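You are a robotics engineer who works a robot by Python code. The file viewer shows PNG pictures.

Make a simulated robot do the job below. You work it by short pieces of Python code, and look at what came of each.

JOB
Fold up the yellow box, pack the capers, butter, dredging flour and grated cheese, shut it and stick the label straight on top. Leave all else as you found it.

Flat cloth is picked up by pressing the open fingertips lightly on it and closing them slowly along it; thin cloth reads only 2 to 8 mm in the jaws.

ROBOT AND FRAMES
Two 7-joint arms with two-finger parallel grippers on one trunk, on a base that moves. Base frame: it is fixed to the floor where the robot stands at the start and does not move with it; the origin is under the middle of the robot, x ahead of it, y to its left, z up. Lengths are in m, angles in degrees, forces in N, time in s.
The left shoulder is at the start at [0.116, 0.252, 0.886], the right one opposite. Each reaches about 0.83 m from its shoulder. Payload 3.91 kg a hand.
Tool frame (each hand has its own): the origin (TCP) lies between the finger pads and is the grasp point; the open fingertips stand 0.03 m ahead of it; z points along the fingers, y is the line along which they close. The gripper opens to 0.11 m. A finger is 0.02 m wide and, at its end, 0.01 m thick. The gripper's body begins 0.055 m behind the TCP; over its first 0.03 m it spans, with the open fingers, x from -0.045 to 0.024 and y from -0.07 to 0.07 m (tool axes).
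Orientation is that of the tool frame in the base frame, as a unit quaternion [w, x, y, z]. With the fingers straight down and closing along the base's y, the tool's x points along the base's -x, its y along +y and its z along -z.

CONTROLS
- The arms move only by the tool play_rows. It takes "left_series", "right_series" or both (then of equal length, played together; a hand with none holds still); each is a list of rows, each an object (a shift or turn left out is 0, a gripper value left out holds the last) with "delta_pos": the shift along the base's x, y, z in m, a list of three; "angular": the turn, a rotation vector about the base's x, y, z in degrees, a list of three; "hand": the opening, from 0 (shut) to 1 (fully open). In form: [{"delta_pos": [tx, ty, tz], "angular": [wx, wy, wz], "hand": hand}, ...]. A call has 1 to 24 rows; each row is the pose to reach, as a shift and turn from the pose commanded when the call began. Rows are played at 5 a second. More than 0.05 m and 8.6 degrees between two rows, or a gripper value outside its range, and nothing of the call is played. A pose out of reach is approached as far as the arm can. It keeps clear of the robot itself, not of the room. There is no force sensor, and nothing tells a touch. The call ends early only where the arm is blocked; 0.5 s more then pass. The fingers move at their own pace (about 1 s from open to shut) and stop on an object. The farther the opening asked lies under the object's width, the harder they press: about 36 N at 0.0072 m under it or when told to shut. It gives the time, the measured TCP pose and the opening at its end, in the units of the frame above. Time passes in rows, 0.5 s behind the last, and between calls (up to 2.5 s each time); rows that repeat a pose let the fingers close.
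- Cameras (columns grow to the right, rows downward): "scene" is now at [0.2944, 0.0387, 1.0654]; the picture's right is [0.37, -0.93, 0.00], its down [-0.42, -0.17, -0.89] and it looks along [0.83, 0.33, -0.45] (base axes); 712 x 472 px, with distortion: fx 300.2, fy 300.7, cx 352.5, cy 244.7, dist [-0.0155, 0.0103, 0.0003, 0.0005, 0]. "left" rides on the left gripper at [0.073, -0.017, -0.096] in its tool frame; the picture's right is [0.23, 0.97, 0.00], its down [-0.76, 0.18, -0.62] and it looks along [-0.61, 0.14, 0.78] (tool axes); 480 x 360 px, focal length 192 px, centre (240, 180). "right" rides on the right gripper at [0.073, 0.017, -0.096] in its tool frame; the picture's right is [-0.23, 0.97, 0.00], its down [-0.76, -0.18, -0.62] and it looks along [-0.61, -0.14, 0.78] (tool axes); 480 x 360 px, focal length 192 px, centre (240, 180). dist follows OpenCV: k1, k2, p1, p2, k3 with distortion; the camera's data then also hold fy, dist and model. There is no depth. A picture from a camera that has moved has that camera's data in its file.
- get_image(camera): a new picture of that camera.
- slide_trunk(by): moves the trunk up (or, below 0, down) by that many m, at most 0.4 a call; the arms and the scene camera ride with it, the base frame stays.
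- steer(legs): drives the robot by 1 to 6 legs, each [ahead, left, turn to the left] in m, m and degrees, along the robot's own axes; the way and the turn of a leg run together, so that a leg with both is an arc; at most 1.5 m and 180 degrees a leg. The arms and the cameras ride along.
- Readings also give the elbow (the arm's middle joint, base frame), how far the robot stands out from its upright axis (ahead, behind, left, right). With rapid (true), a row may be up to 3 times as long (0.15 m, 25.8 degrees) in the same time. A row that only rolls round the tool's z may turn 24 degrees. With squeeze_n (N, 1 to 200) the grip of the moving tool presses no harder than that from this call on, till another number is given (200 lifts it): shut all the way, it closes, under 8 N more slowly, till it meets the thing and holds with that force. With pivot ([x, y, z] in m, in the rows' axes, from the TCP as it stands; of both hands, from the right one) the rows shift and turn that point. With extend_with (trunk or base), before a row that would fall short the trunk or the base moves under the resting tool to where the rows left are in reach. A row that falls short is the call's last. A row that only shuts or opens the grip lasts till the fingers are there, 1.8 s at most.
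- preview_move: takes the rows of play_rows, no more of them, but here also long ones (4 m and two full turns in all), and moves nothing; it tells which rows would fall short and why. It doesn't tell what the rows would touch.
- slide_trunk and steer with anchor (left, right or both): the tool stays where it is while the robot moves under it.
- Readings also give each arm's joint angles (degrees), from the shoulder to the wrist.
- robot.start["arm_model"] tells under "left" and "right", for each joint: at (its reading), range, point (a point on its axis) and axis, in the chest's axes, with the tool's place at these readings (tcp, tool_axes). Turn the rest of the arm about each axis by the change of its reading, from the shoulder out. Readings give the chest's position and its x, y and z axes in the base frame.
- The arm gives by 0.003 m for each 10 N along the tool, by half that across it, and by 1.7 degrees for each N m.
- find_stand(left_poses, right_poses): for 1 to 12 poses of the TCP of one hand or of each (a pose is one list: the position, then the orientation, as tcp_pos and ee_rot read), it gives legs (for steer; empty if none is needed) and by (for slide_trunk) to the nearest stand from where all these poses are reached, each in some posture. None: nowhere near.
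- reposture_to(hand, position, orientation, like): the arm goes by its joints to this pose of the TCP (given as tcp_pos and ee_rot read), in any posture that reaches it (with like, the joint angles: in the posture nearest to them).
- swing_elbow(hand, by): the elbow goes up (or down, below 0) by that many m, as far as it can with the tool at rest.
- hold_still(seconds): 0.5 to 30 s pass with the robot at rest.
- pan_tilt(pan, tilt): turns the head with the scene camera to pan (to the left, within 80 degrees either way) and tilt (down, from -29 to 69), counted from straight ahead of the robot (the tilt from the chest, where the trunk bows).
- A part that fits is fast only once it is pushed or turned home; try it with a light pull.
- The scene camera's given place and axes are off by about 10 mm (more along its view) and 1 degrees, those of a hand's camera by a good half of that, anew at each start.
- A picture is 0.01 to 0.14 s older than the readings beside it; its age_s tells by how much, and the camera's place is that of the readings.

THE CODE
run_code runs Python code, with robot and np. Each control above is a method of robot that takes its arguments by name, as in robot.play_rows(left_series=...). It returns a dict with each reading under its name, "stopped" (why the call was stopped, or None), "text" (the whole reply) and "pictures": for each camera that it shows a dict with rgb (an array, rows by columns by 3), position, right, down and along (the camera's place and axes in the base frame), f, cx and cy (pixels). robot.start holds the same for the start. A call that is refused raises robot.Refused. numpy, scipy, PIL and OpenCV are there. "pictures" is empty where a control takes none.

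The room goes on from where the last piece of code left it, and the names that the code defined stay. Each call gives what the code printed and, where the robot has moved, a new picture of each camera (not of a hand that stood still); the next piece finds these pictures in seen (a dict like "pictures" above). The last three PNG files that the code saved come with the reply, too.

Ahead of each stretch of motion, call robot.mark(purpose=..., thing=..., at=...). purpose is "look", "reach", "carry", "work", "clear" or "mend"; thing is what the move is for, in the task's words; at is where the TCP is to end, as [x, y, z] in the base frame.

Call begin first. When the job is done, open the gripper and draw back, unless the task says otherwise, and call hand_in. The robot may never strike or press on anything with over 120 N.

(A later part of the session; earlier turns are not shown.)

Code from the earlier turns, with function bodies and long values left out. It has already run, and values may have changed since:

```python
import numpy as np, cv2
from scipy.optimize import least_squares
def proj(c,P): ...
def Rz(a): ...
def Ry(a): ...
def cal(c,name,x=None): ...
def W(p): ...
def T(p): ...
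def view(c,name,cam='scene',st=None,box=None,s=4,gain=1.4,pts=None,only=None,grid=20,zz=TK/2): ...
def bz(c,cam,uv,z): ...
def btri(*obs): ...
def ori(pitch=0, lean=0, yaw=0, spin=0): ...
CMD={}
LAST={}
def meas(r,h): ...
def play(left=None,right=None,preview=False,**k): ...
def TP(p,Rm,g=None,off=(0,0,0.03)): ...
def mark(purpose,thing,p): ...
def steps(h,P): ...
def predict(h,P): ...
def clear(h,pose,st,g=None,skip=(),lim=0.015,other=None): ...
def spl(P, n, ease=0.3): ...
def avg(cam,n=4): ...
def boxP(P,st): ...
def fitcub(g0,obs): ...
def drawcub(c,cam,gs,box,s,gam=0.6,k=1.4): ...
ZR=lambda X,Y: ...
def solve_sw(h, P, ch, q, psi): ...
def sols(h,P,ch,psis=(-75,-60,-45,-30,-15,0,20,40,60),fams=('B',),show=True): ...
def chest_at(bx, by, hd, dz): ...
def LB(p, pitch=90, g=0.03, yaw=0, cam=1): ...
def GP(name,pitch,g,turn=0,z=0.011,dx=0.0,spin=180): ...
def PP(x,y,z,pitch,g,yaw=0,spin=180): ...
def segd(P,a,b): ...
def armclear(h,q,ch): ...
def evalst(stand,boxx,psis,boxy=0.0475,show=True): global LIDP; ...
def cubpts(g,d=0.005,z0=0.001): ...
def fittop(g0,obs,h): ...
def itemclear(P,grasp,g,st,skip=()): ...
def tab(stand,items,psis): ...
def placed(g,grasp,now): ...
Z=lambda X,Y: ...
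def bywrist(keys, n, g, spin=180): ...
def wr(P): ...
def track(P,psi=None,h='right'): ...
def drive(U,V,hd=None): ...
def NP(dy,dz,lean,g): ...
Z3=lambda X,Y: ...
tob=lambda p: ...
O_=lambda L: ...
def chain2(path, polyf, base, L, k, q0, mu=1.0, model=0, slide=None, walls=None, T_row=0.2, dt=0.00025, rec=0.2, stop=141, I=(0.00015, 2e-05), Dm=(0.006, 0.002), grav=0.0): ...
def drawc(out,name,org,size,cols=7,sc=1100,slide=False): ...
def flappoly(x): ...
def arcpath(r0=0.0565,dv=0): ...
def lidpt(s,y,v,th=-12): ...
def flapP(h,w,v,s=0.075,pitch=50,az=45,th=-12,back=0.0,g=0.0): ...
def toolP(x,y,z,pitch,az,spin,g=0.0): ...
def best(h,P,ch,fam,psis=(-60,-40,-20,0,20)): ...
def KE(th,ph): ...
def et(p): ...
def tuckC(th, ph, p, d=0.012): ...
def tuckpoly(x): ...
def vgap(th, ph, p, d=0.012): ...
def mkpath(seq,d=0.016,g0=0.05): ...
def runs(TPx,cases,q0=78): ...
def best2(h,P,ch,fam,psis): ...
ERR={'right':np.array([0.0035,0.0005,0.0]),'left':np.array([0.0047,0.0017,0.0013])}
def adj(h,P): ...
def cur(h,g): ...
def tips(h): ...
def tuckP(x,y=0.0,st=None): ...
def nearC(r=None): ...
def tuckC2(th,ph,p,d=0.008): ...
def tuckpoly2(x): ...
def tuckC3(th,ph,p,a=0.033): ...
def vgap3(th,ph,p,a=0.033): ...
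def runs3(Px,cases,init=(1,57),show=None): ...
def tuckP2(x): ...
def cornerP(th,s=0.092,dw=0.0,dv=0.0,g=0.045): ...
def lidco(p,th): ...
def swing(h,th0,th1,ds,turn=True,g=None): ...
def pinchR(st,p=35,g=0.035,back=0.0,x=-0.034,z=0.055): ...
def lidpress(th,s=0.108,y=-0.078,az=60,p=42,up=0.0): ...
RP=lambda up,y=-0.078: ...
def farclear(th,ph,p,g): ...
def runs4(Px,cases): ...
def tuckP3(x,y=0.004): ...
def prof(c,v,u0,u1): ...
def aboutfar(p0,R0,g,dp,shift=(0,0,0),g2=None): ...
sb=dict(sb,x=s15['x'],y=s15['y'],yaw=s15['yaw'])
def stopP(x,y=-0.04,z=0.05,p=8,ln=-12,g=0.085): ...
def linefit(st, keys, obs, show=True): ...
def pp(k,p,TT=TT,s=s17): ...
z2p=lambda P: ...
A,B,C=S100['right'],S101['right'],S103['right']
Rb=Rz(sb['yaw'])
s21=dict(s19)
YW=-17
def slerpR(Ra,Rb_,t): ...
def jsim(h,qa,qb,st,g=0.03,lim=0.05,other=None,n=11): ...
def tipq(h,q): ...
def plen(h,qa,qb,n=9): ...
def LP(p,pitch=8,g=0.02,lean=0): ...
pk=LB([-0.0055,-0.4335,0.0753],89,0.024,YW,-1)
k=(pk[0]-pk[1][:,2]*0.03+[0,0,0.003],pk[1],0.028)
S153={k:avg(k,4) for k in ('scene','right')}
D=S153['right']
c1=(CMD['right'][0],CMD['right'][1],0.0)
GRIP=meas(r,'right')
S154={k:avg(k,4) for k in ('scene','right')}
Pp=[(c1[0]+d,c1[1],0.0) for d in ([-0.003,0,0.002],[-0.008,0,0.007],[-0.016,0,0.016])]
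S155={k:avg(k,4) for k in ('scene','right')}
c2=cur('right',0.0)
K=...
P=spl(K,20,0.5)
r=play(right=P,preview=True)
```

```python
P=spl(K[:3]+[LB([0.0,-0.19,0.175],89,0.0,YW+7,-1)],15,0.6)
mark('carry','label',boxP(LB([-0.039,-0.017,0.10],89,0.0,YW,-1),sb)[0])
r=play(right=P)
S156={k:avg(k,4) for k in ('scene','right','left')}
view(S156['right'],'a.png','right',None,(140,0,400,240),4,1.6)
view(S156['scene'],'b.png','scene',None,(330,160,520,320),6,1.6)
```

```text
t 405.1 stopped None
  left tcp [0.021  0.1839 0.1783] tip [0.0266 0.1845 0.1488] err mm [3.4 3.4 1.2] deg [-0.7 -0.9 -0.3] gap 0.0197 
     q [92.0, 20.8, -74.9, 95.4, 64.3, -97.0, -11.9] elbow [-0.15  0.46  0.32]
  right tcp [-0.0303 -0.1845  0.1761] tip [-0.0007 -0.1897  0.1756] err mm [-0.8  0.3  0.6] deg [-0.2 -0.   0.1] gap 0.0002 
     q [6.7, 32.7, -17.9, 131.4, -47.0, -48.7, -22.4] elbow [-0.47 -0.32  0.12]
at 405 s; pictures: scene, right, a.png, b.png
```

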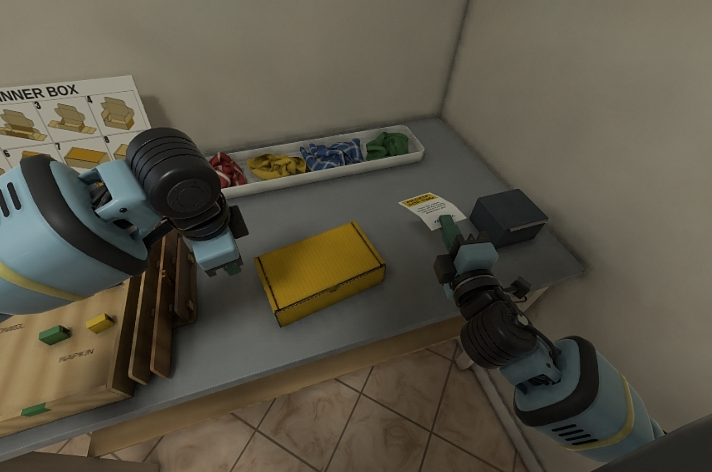

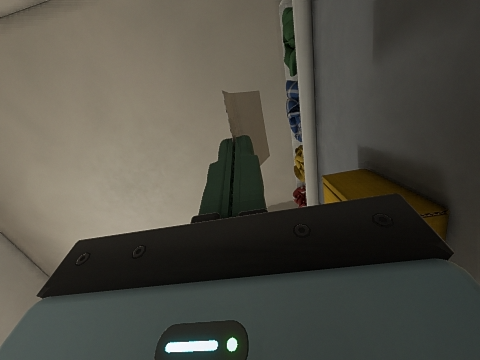

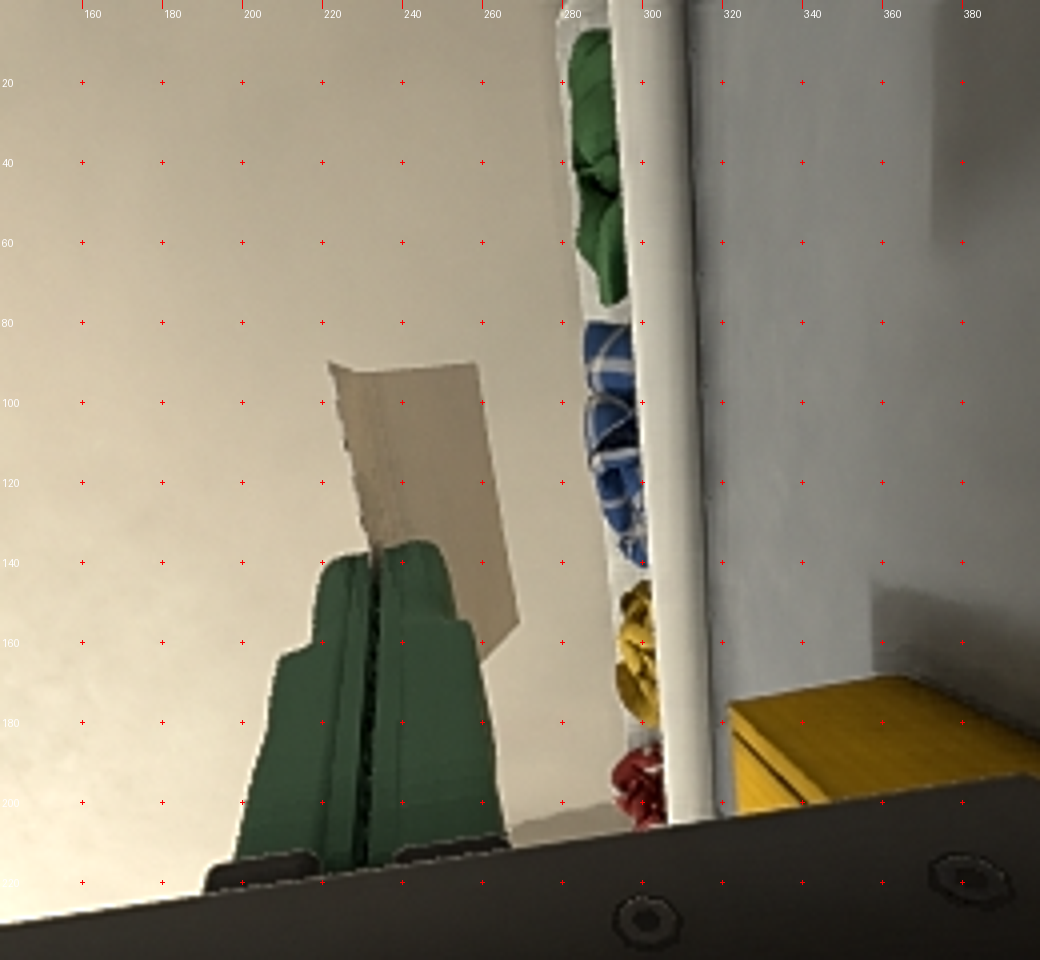

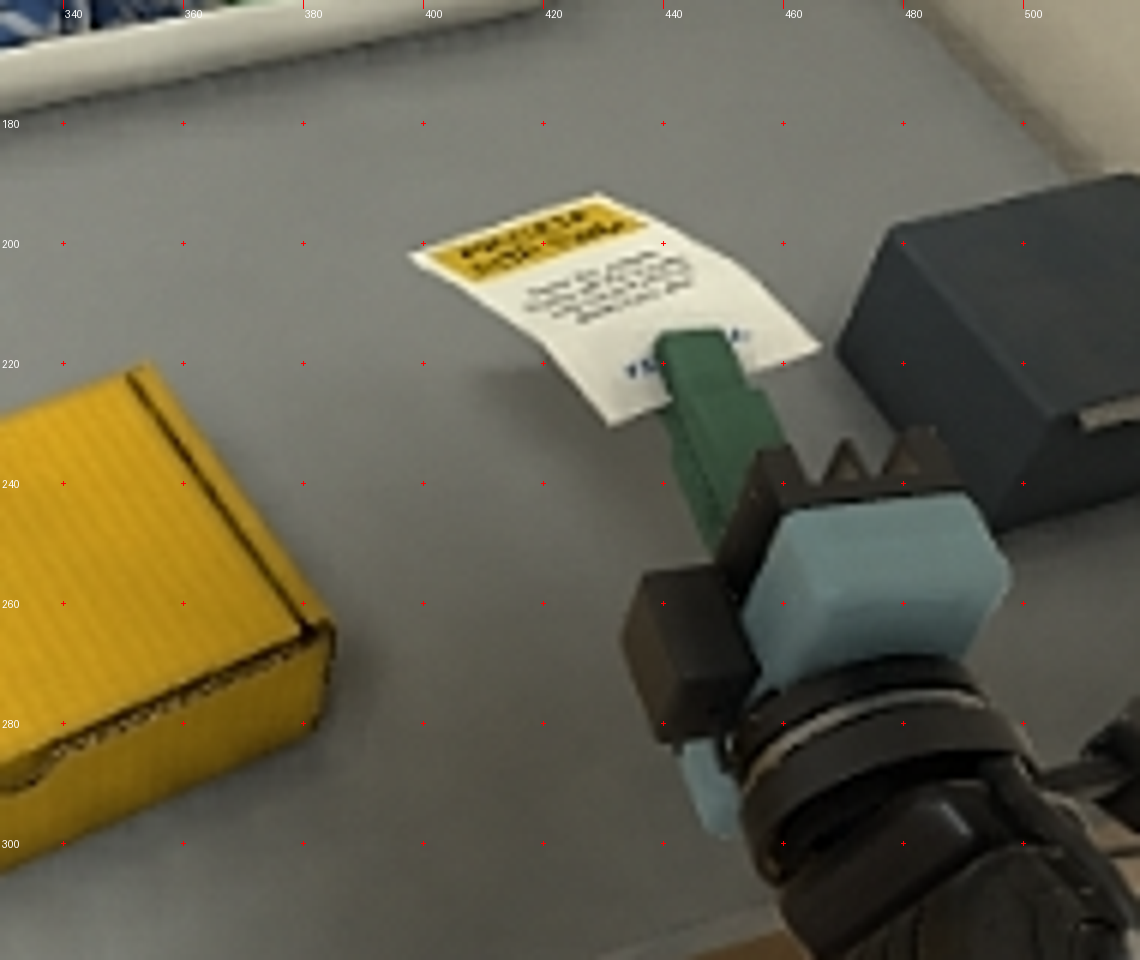

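```python
cr=S156['right'];cs=S156['scene'];pR,RR=meas(LAST['r'],'right')
print('FR',btri((cr,'right',(258.7,90)),(cs,'scene',(429.3,191.3))))
print('FL',btri((cr,'right',(269.5,154.7)),(cs,'scene',(397.5,202))))
print('NR',btri((cr,'right',(221.5,89.5)),(cs,'scene',(466.5,217))))
LW,LL=0.0765,0.115
# label frame at the grip, expressed in the tool frame
o_l=np.array([-0.0228,-0.4335,0.0763]);R_l=Rz(0.5)
Rt=GRIP[1].T@R_l;ot=GRIP[1].T@(o_l-GRIP[0]);print(ot.round(4),Rt.round(3))
def labpts(pose,x):
    dx,dy,yw,a1,a2=x[:5];Rl=pose[1]@Rt@Rz(yw);o=pose[0]+pose[1]@(ot+Rt@[dx,dy,0]);c=[np.zeros(3)];a=0
    for da in (0,a1,a2):
        a+=np.radians(da);c.append(c[-1]+LL/3*np.array([np.cos(a),0,-np.sin(a)]))
    c=np.array(c);return (c+[0,LW/2,0])@Rl.T+o,(c-[0,LW/2,0])@Rl.T+o
def res(x):
    Lf,Rg=labpts((pR,RR),x);e=[]
    for P_,uv in ((Rg[0],(221.5,89.5)),(Rg[3],(258.7,90)),(Lf[3],(269.5,154.7))): e+=list(proj(cal(cr,'right'),W(P_))[0]-uv)
    for P_,uv in ((Rg[0],(466.5,217)),(Rg[3],(429.3,191.3)),(Lf[3],(397.5,202)),(Lf[0],(431,230.5)),(Lf[1],(420,216.5)),(Rg[1],(453,203))): e+=list(proj(cal(cs,'scene'),W(P_))[0]+x[5:7]-uv)
    return np.r_[e,x[0]/0.002,x[1]/0.002,x[2]/3,x[5]/5,x[6]/5]
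so=least_squares(res,[0,0,0,18,5,0,0],x_scale=[.001,.001,1,1,1,1,1]);xl=so.x;print(xl.round(4),so.fun.round(1))
Lf,Rg=labpts((pR,RR),xl);print(Lf.round(4),Rg.round(4))
view(cs,'a.png','scene',None,(240,205,400,335),7,1.5,grid=10)
view(S156['left'],'b.png','left',None,(140,100,290,255),7,1.5,grid=10)
```

```text
FR (array([ 0.0957, -0.2183,  0.1479]), array([0., 0.]))
FL (array([ 0.0863, -0.1439,  0.1473]), array([0.001, 0.001]))
NR (array([-0.0122, -0.2322,  0.1743]), array([0.0002, 0.0002]))
[0.008  0.0003 0.0149] [[-0.297 -0.955  0.   ]
 [-0.009  0.002 -1.   ]
 [ 0.955 -0.297 -0.009]]
[ 0.0025  0.0004  0.0147 20.4493  0.      0.9014  1.5156] [-2.   0.1 -0.2 -0.1  0.1  0.8  0.2  0.1  0.   0.4 -0.2 -0.   0.1 -0.4 -1.  -0.8  0.8  0.7  1.3  0.2  0.   0.2  0.3]
[[-0.0195 -0.1563  0.1755]
 [ 0.0186 -0.1514  0.1752]
 [ 0.0541 -0.1468  0.1615]
 [ 0.0896 -0.1422  0.1479]] [[-0.0097 -0.2321  0.1756]
 [ 0.0284 -0.2272  0.1753]
 [ 0.0639 -0.2227  0.1616]
 [ 0.0994 -0.2181  0.1479]]
at 405 s; pictures: a.png, b.png
```

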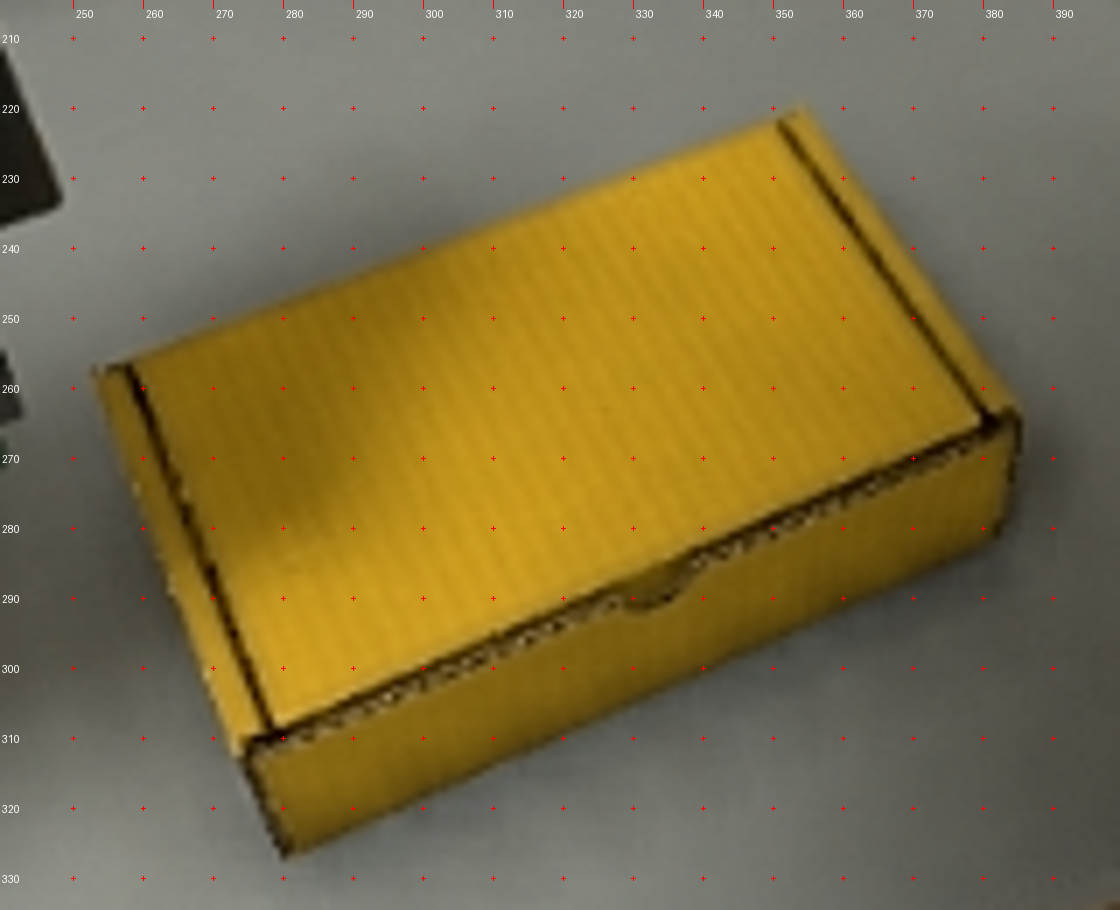

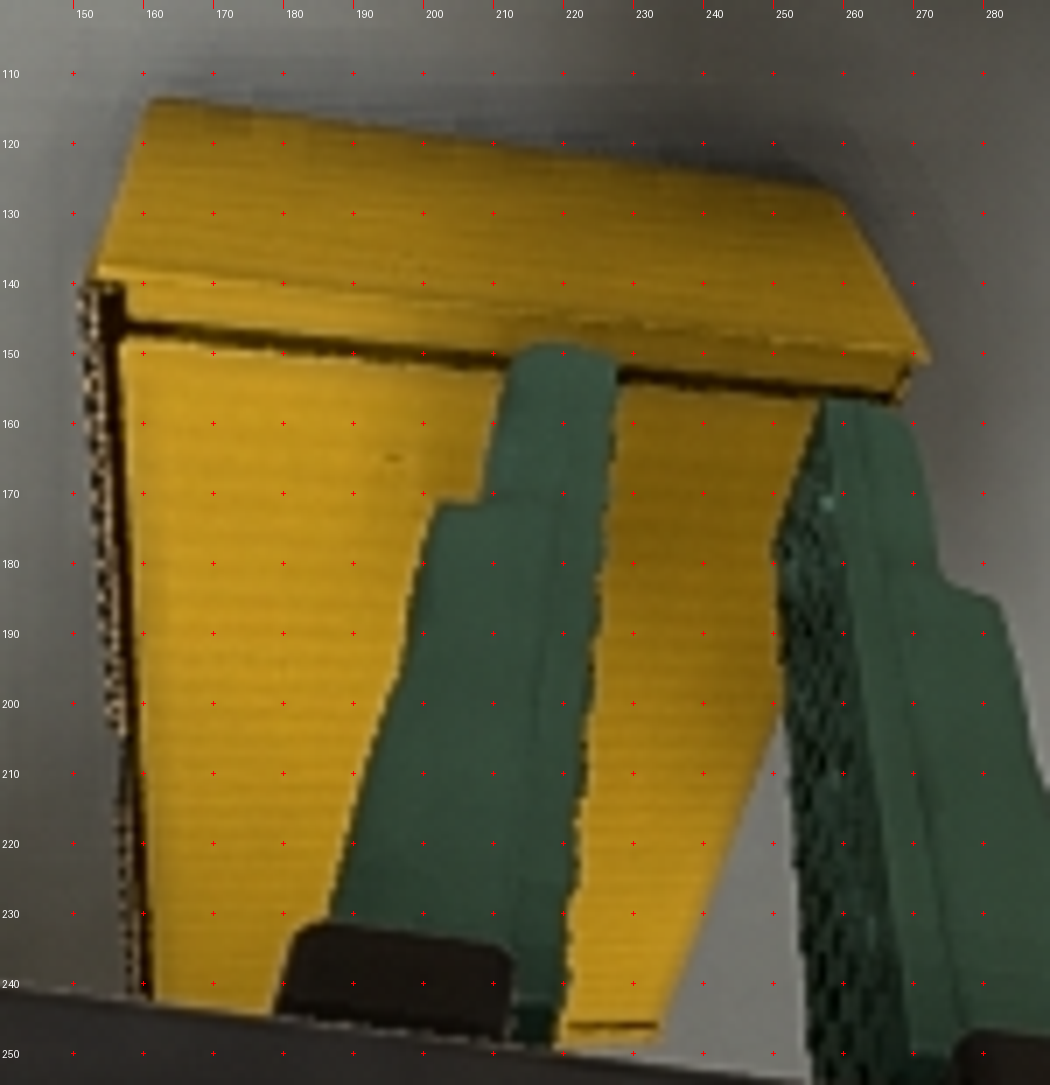

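```python
cl=S156['left']
print('FL',btri((cs,'scene',(279.7,308)),(cl,'left',(157,147.8))),'BL',btri((cs,'scene',(259.5,256)),(cl,'left',(268,157.5))),'BR',btri((cs,'scene',(350.3,222.3)),(cl,'left',(233,246.8))))
SC=[(279.7,308),(379.5,264.8),(350.3,222.3),(259.5,256)]
for z in (0.069,0.0715):
    Cn=np.array([bz(cs,'scene',uv,z) for uv in SC]);print(z,Cn.round(4).tolist(),'centre',Cn.mean(0).round(4))
    d=[Cn[0]-Cn[1],Cn[3]-Cn[2]];e=[Cn[3]-Cn[0],Cn[2]-Cn[1]]
    print('  yaw',[round(np.degrees(np.arctan2(-v[0],v[1])),2) for v in d],[round(np.degrees(np.arctan2(v[1],v[0])),2) for v in e],[np.linalg.norm(v).round(4) for v in d+e])
    Cl=np.array([bz(cl,'left',uv,z) for uv in [(157,147.8),(268,157.5),(233,246.8),(161.7,241)]]);print('  L',Cl.round(4).tolist())
    print('  yawL',round(np.degrees(np.arctan2((Cl[1]-Cl[0])[1],(Cl[1]-Cl[0])[0])),2),[round(np.degrees(np.arctan2(-v[0],v[1])),2) for v in (Cl[1]-Cl[2],Cl[0]-Cl[3])])
print('R cam box corner',bz(cr,'right',(322.3,175),0.069).round(4),bz(cr,'right',(364,168.5),0.0).round(4),(Rb@[0.068,-0.1165,0]+[sb['x'],sb['y'],0]).round(4))
```

```text
FL (array([-0.0331,  0.1248,  0.0668]), array([0.0003, 0.0003])) BL (array([0.1003, 0.1472, 0.0626]), array([0.0013, 0.0013])) BR (array([ 0.1303, -0.0579,  0.0705]), array([0.0016, 0.0016]))
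0.069 [[-0.0346, 0.1248, 0.069], [0.002, -0.08, 0.069], [0.1295, -0.0579, 0.069], [0.0933, 0.1465, 0.069]] centre [0.0476 0.0333 0.069 ]
  yaw [np.float64(10.14), np.float64(10.04)] [np.float64(9.63), np.float64(9.8)] [np.float64(0.208), np.float64(0.2076), np.float64(0.1297), np.float64(0.1294)]
  L [[-0.0329, 0.126, 0.069], [0.0976, 0.15, 0.069], [0.1336, -0.0621, 0.069], [-0.0006, -0.0554, 0.069]]
  yawL 10.39 [np.float64(9.63), np.float64(10.08)]
0.0715 [[-0.036, 0.1245, 0.0715], [0.0004, -0.0792, 0.0715], [0.1273, -0.0572, 0.0715], [0.0913, 0.1461, 0.0715]] centre [0.0458 0.0336 0.0715]
  yaw [np.float64(10.14), np.float64(10.04)] [np.float64(9.63), np.float64(9.8)] [np.float64(0.2069), np.float64(0.2065), np.float64(0.1291), np.float64(0.1287)]
  L [[-0.0328, 0.1277, 0.0715], [0.096, 0.1513, 0.0715], [0.1315, -0.058, 0.0715], [-0.001, -0.0514, 0.0715]]
  yawL 10.39 [np.float64(9.63), np.float64(10.08)]
R cam box corner [ 0.1367 -0.0721  0.069 ] [ 0.148  -0.0635  0.    ] [ 0.1374 -0.0675  0.    ]
at 405 s; pictures: none, as the robot has not moved
```

```python
LC=np.array([0.048,0.034,0.0695]);LY=10.0;RL=Rz(LY)
tol=lambda p:((np.atleast_2d(p)-LC)@RL).round(4)
def labhand(far,tilt,a1,a2,x,yaw=0.0,g=0.0):
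    # hand pose that puts the middle of the label's far edge at 'far' (lid axes)
    Rl=RL@Rz(yaw)@Ry(tilt);Rh=Rl@(Rt@Rz(x[2])).T
    Lf,Rg=labpts((np.zeros(3),Rh),[x[0],x[1],x[2],a1,a2]);return (LC+RL@np.array(far)-(Lf[3]+Rg[3])/2,Rh,g)
xl2=xl.copy();xl2[0]=0.001
Hv=labhand([0.0575,-0.018,0.008],1,20.4,0,xl2)
c3=cur('right',0.0);km=((c3[0]*0.35+Hv[0]*0.65)+[0,0,0.022],slerpR(c3[1],Hv[1],0.7),0.0)
P=spl([c3,km,Hv],13,0.8)
predict('right',P);print(steps('right',P))
for x in P:
    Lf,Rg=labpts(x,xl2);print(tol(Lf[3]),clear('right',x,s21,lim=0.03,other=cur('left',0.02)))
```

```text
right err 0.0 margin [ 73.  33. 104.  13.  92.  59. 145.] step 3.0 end [ 19.  10. -43. 109. -72. -56. -17.] elbow end [-0.42 -0.18  0.07] y range -0.31 -0.18
(np.float64(0.023), np.float64(0.3))
[[ 0.0111 -0.1744  0.0778]] 
[[ 0.014  -0.1622  0.0773]] 
[[ 0.0179 -0.1458  0.0758]] 
[[ 0.0225 -0.1264  0.0731]] 
[[ 0.0275 -0.1051  0.0691]] 
[[ 0.0328 -0.0832  0.0639]] 
[[ 0.0379 -0.0615  0.0578]] 
[[ 0.0428 -0.0409  0.0511]] 
[[ 0.0473 -0.0224  0.0414]] 
[[ 0.0511 -0.0064  0.0304]] 
[[0.0541 0.0063 0.0201]] lid:f+:28 tuck:f+:30
[[0.0563 0.0154 0.0123]] F:f+:27 lid:f+:21 tuck:f+:22
[[0.0575 0.0203 0.0079]] F:f+:22 lid:f+:16 tuck:f+:18
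at 405 s; pictures: none, as the robot has not moved
```

```python
mark('carry','label',Hv[0])
r=play(right=P)
S157={k:avg(k,6) for k in ('scene','right','left')}
pR,RR=meas(r,'right');Lf,Rg=labpts((pR,RR),xl2);print(tol(Lf),tol(Rg))
view(S157['right'],'a.png','right',None,(180,40,340,220),6,1.6,pts=np.vstack([Lf,Rg]),grid=10)
view(S157['scene'],'b.png','scene',None,(240,205,400,335),7,1.5,grid=10,pts=np.vstack([Lf,Rg]))
view(S157['left'],'c.png','left',None,(140,130,290,260),7,1.5,grid=10,pts=np.vstack([Lf,Rg]))
```

```text
t 408.1 stopped None
  left tcp [0.0211 0.184  0.1782] tip [0.0267 0.1845 0.1487] err mm [3.4 3.5 1.1] deg [-0.7 -0.9 -0.3] gap 0.0197 
     q [92.0, 20.8, -74.9, 95.4, 64.3, -97.0, -11.8] elbow [-0.15  0.45  0.32]
  right tcp [-0.0153  0.016   0.1064] tip [0.0144 0.0122 0.1057] err mm [-0.4 -0.4 -0.4] deg [ 0.1 -0.2 -0.1] gap 0.0002 
     q [16.3, 6.4, -39.8, 108.9, -74.4, -51.1, -17.8] elbow [-0.43 -0.16  0.07]
[[-0.0526  0.0199  0.0364]
 [-0.0143  0.0198  0.0358]
 [ 0.0214  0.0198  0.022 ]
 [ 0.0572  0.0197  0.0081]] [[-0.0528 -0.0566  0.0362]
 [-0.0144 -0.0567  0.0357]
 [ 0.0213 -0.0567  0.0218]
 [ 0.057  -0.0568  0.0079]]
at 408 s; pictures: scene, right, a.png, b.png, c.png
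```

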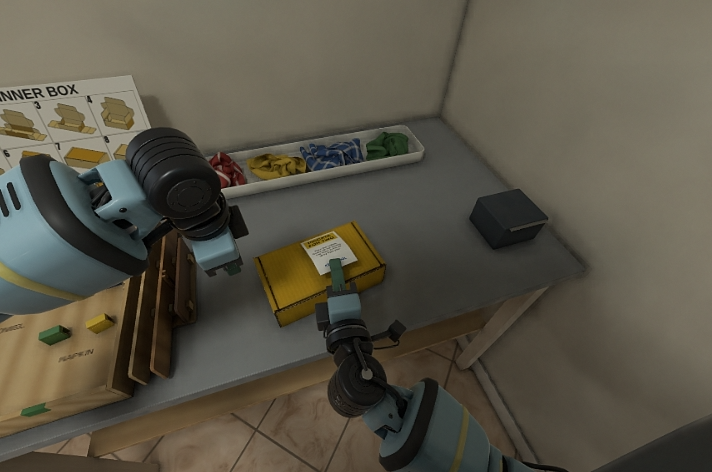

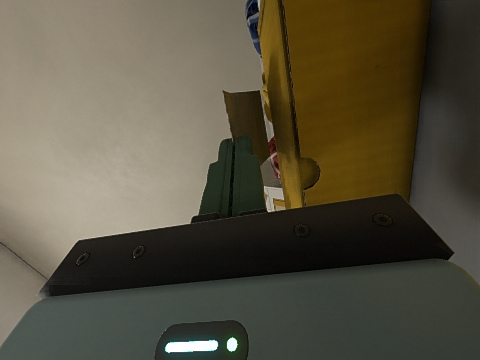

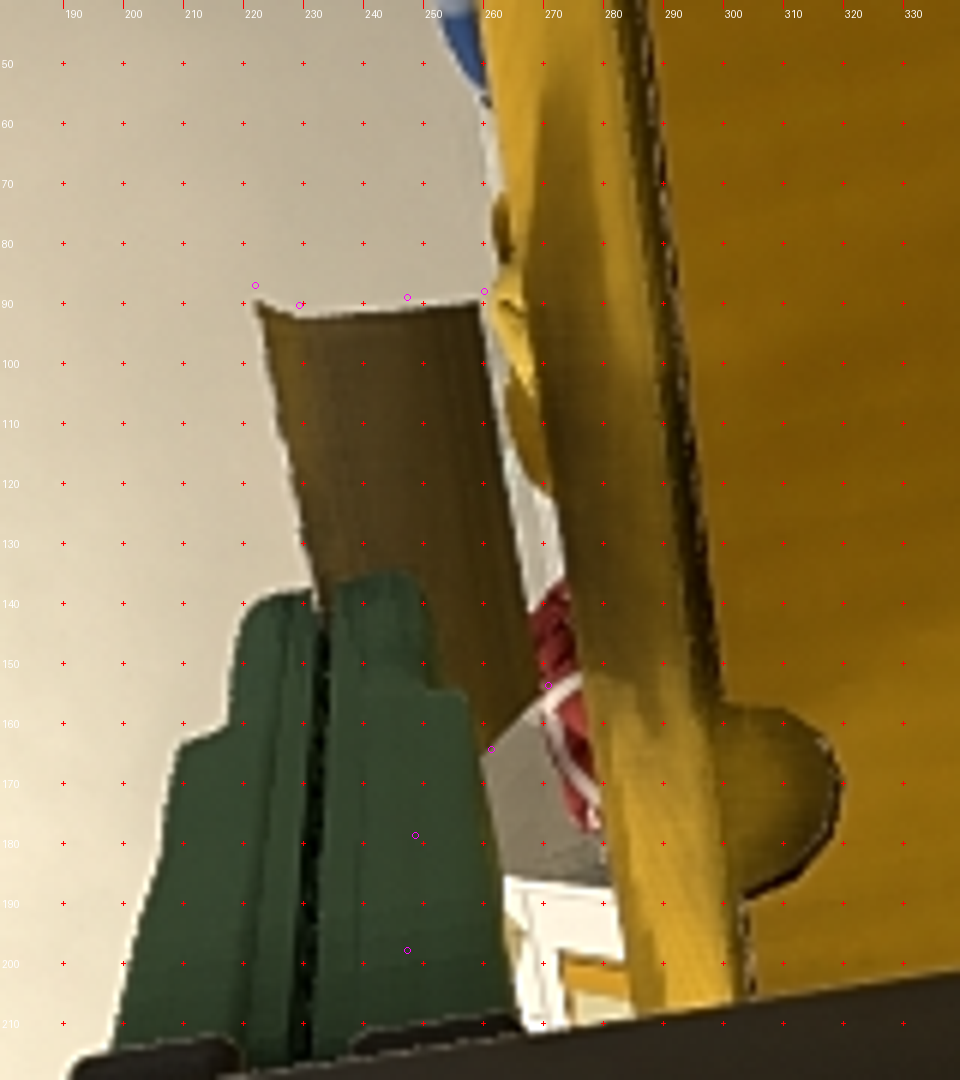

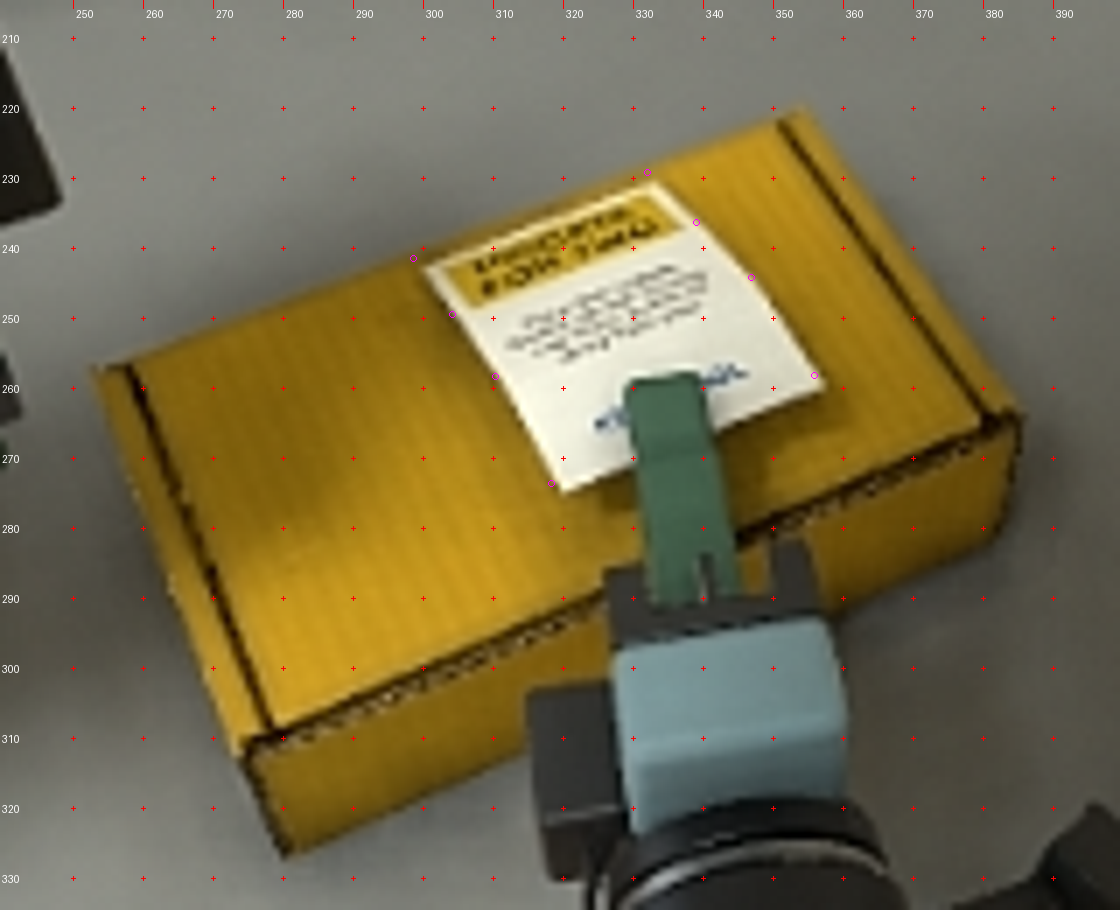

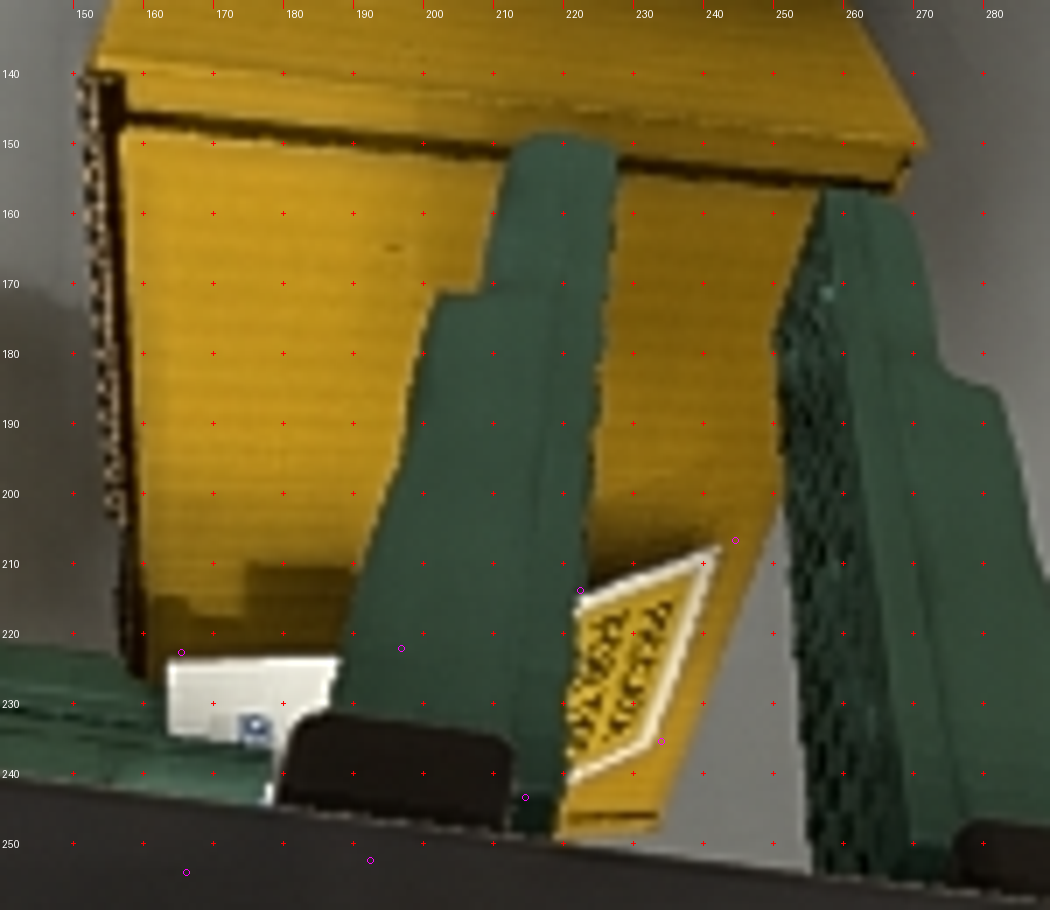

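```python
cs,cl=S157['scene'],S157['left']
for nm,a,b in (('FL',(300,242.8),(242.5,207.7)),('FR',(333.3,230.3),(232.5,236.3)),('NL',(319.7,275),(163.3,224))):
    p_,e=btri((cs,'scene',a),(cl,'left',b));print(nm,tol(p_),e)
def res(x):
    Lf,Rg=labpts((pR,RR),[x[0],x[1],x[2],x[3],0]);e=[]
    for P_,uv in ((Lf[3],(242.5,207.7)),(Rg[3],(232.5,236.3)),(Lf[0],(163.3,224))): e+=list(proj(cal(cl,'left'),W(P_))[0]-uv)
    for P_,uv in ((Lf[3],(300,242.8)),(Rg[3],(333.3,230.3)),(Lf[0],(319.7,275)),(Rg[0],(357.7,259.7))): e+=list(proj(cal(cs,'scene'),W(P_))[0]-uv)
    return np.r_[e,(x[3]-20.4)/1]
so=least_squares(res,[0,0,0,20],x_scale=[.001,.001,1,1]);xl3=np.r_[so.x,0];print(xl3.round(4),so.fun.round(1))
Lf,Rg=labpts((pR,RR),xl3);print(tol(Lf),tol(Rg))
print('lid by scene',tol([bz(cs,'scene',uv,0.0695) for uv in SC]).tolist())
print('lid by left',tol([bz(cl,'left',uv,0.0695) for uv in [(157,147.8),(268,157.5),(233,246.8),(160.7,225),(250.7,202)]]).tolist())
cr=S157['right']
print('R cam: lid crease/back', [ (tol(T(cal(cr,'right')['position']))).tolist()])
pts=np.array([LC+RL@[x,y,0] for x in (-0.065,0.065) for y in (-0.06,-0.03,0,0.03)])
view(cr,'a.png','right',None,(200,0,340,220),4.5,1.6,pts=pts,grid=10)
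```

```text
FL [[0.0537 0.0181 0.0079]] [0.0009 0.0009]
FR [[ 0.0539 -0.0582  0.0079]] [0.0009 0.0009]
NL [[-0.0557  0.0183  0.0363]] [0.0009 0.0009]
[-0.0022 -0.0011 -0.1144 20.4447  0.    ] [-0.2 -0.2 -0.5 -0.2 -0.5 -0.4 -0.1 -0.6  0.1 -0.4  0.  -0.5 -0.3 -0.6  0. ]
[[-0.0557  0.0184  0.0364]
 [-0.0174  0.0182  0.0359]
 [ 0.0183  0.0181  0.022 ]
 [ 0.054   0.018   0.0081]] [[-0.056  -0.0581  0.0363]
 [-0.0177 -0.0583  0.0358]
 [ 0.018  -0.0584  0.0219]
 [ 0.0537 -0.0585  0.008 ]]
lid by scene [[-0.0658, 0.1037, 0.0], [-0.0654, -0.104, 0.0], [0.0638, -0.1044, 0.0], [0.0637, 0.1029, 0.0]]
lid by left [[-0.0635, 0.1051, 0.0], [0.0688, 0.106, 0.0], [0.0674, -0.1086, 0.0], [-0.0636, -0.0342, 0.0], [0.0685, 0.0218, 0.0]]
R cam: lid crease/back [[[-0.1805, -0.0443, 0.0208]]]
at 408 s; pictures: a.png
```

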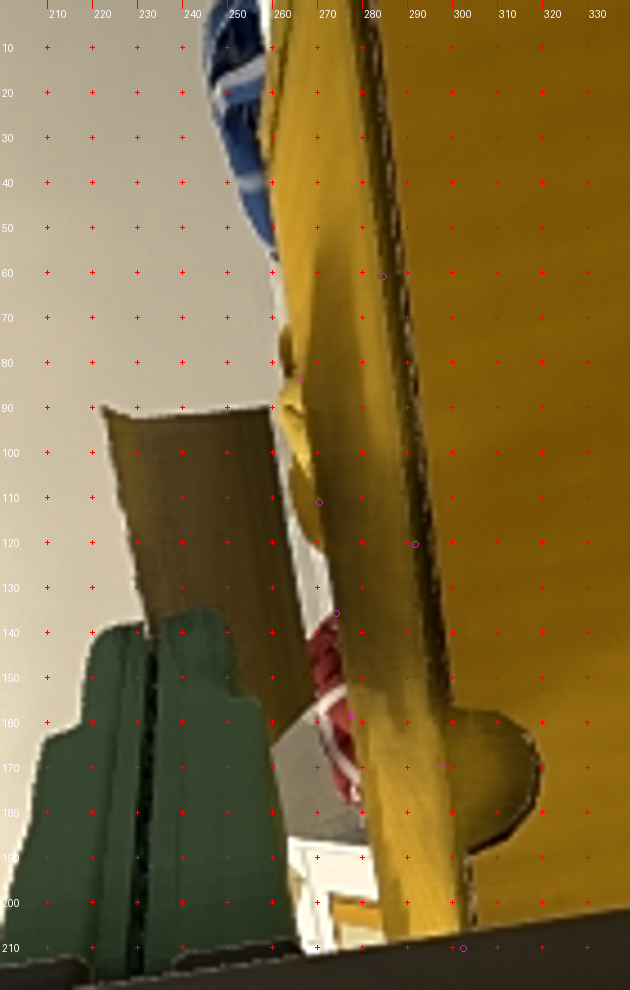

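```python
FAR=[0.058,-0.019]
PR=[labhand(FAR+[0.003],1,20.4,0,xl3,yaw=0.0)]
for h1,t in ((0.0265,1.5),(0.022,4),(0.017,7),(0.0125,9)):
    PR.append(labhand(FAR+[0.0003],t,np.degrees(np.arcsin(h1/(2*LL/3)))-t,0,xl3))
PR=[(x[0]+[0.0004,0.0004,0.0004],x[1],0.0) for x in PR]
def LQ(p,pitch=3,g=0.0): return TP(LC+RL@np.array(p,float),RL@ori(pitch,0,0,90),g)
ERR['left']=np.array([0.0036,0.002,0.002])
Lh=LQ([0.041,-0.019,0.02],3,0.0)
PL=spl([cur('left',0.02),LQ([0.028,0.04,0.065],6,0.008),Lh],10,0.6)
PR2=PR+[PR[-1]]*5
predict('left',adj('left',PL));predict('right',PR2)
s22=dict(s21);s22.update(z=-0.001)
for a,b in zip(PL,PR2): print(clear('left',a,s22,lim=0.02,other=b),'||',clear('right',b,s22,lim=0.012),tol(b[0]+b[1][:,2]*.03))
print(steps('left',adj('left',PL)),steps('right',PR2))
```

```text
left err 0.0001 margin [ 68.   2.  58.  24.  86.  20. 138.] step 10.0 end [ 98. -21. -87.  26.  77. -82. -34.] elbow end [-0.16  0.22  0.35] y range 0.22 0.44
right err 0.0 margin [ 84.  30. 102.  34.  90.  55. 146.] step 4.0 end [ 21.  10. -45. 110. -61. -60. -25.] elbow end [-0.41 -0.18  0.08] y range -0.18 -0.17
 ||  [[-0.0322 -0.0144  0.0318]]
 || lid:f+:9 tuck:f+:10 [[-0.0328 -0.0144  0.0278]]
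 || lid:f+:6 tuck:f+:8 [[-0.0342 -0.0144  0.0242]]
 || F:f+:10 lid:f+:3 tuck:f+:5 [[-0.0354 -0.0144  0.0202]]
 || F:f+:7 lid:f+:0 tuck:f+:2 [[-0.0362 -0.0144  0.0163]]
 || F:f+:7 lid:f+:0 tuck:f+:2 [[-0.0362 -0.0144  0.0163]]
 || F:f+:7 lid:f+:0 tuck:f+:2 [[-0.0362 -0.0144  0.0163]]
 || F:f+:7 lid:f+:0 tuck:f+:2 [[-0.0362 -0.0144  0.0163]]
 || F:f+:7 lid:f+:0 tuck:f+:2 [[-0.0362 -0.0144  0.0163]]
lid:f-tip:17 || F:f+:7 lid:f+:0 tuck:f+:2 [[-0.0362 -0.0144  0.0163]]
(np.float64(0.024), np.float64(0.9)) (np.float64(0.006), np.float64(3.0))
at 408 s; pictures: none, as the robot has not moved
```

```python
def LQ(p,pitch=0,g=0.0,lean=24):
    Rm=RL@ori(pitch,lean,0,90)
    # p: the lowest edge of the fingertips (lid axes)
    e=np.array([0.008 if (Rm@[1,0,0])[2]<0 else -0.008,0,0.03])
    return (LC+RL@np.array(p,float)-Rm@e,Rm,g)
Lh=LQ([0.041,-0.019,0.02],0,0.0)
PL=spl([cur('left',0.02),LQ([0.028,0.05,0.06],4,0.008,14),Lh],10,0.6)
predict('left',adj('left',PL))
for a,b in zip(PL,PR2): print(clear('left',a,s22,lim=0.03,other=b))
for p in ([0.041,-0.019,0],[0.0,-0.045,0],[0.0,0.007,0],[-0.04,-0.019,0]): predict('left',PL+[LQ(p)])
print(steps('left',adj('left',PL)))
```

```text
left err 0.0 margin [ 72.  21.  64.  51.  84.  21. 142.] step 5.0 end [ 91.  -2. -78.  54.  80. -68. -30.] elbow end [-0.14  0.33  0.31] y range 0.33 0.45








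lid:f-tip:24
B:f+tip:29 lid:f-tip:17
left err 0.0 margin [ 72.  21.  65.  49.  84.  21. 140.] step 5.0 end [ 89.  -2. -78.  51.  80. -67. -32.] elbow end [-0.14  0.32  0.3 ] y range 0.32 0.45
left err 0.0 margin [ 72.  20.  65.  51.  84.  21. 141.] step 8.0 end [ 89.  -3. -81.  59.  77. -66. -23.] elbow end [-0.14  0.32  0.3 ] y range 0.32 0.45
left err 0.0 margin [ 72.  21.  65.  51.  84.  21. 141.] step 18.0 end [ 88.   7. -80.  71.  76. -67. -21.] elbow end [-0.14  0.38  0.29] y range 0.33 0.45
left err 0.0 margin [ 72.  21.  65.  51.  84.  21. 141.] step 23.0 end [ 87.   5. -82.  76.  73. -66. -13.] elbow end [-0.14  0.36  0.29] y range 0.33 0.45
(np.float64(0.023), np.float64(3.4))
at 408 s; pictures: none, as the robot has not moved
```

```python
mark('carry','label',PR2[-1][0])
r=play(left=adj('left',PL),right=PR2)
S158={k:avg(k,6) for k in ('scene','right','left')}
pR,RR=meas(r,'right');Lf,Rg=labpts((pR,RR),[xl3[0],xl3[1],xl3[2],0.4,0]);print(tol(Lf),tol(Rg))
view(S158['right'],'a.png','right',None,(160,20,340,220),5,1.6,grid=10)
view(S158['scene'],'b.png','scene',None,(240,205,400,335),7,1.5,grid=10)
view(S158['left'],'c.png','left',None,None,2.4,1.5,pts=np.vstack([Lf,Rg]))
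```

```text
t 410.5 stopped None
  left tcp [0.0942 0.0247 0.1207] tip [0.0966 0.0123 0.0935] err mm [ 7.  -0.5  2.5] deg [-0.9 -0.6  0. ] gap 0.0 
     q [85.6, -3.2, -66.2, 53.0, 69.4, -72.9, -33.0] elbow [-0.15  0.32  0.29]
  right tcp [-0.0152  0.0168  0.0895] tip [0.0142 0.013  0.0847] err mm [-0.6 -0.5 -1.1] deg [-0.1  0.  -0.1] gap 0.0003 
     q [16.3, 5.0, -38.6, 109.7, -64.2, -53.5, -28.6] elbow [-0.43 -0.16  0.07]
[[-0.0557  0.0192  0.018 ]
 [-0.0179  0.0191  0.012 ]
 [ 0.02    0.019   0.0057]
 [ 0.0578  0.019  -0.0006]] [[-0.0558 -0.0573  0.0182]
 [-0.018  -0.0574  0.0121]
 [ 0.0198 -0.0575  0.0058]
 [ 0.0576 -0.0575 -0.0005]]
at 410 s; pictures: scene, right, left, a.png, b.png, c.png
```

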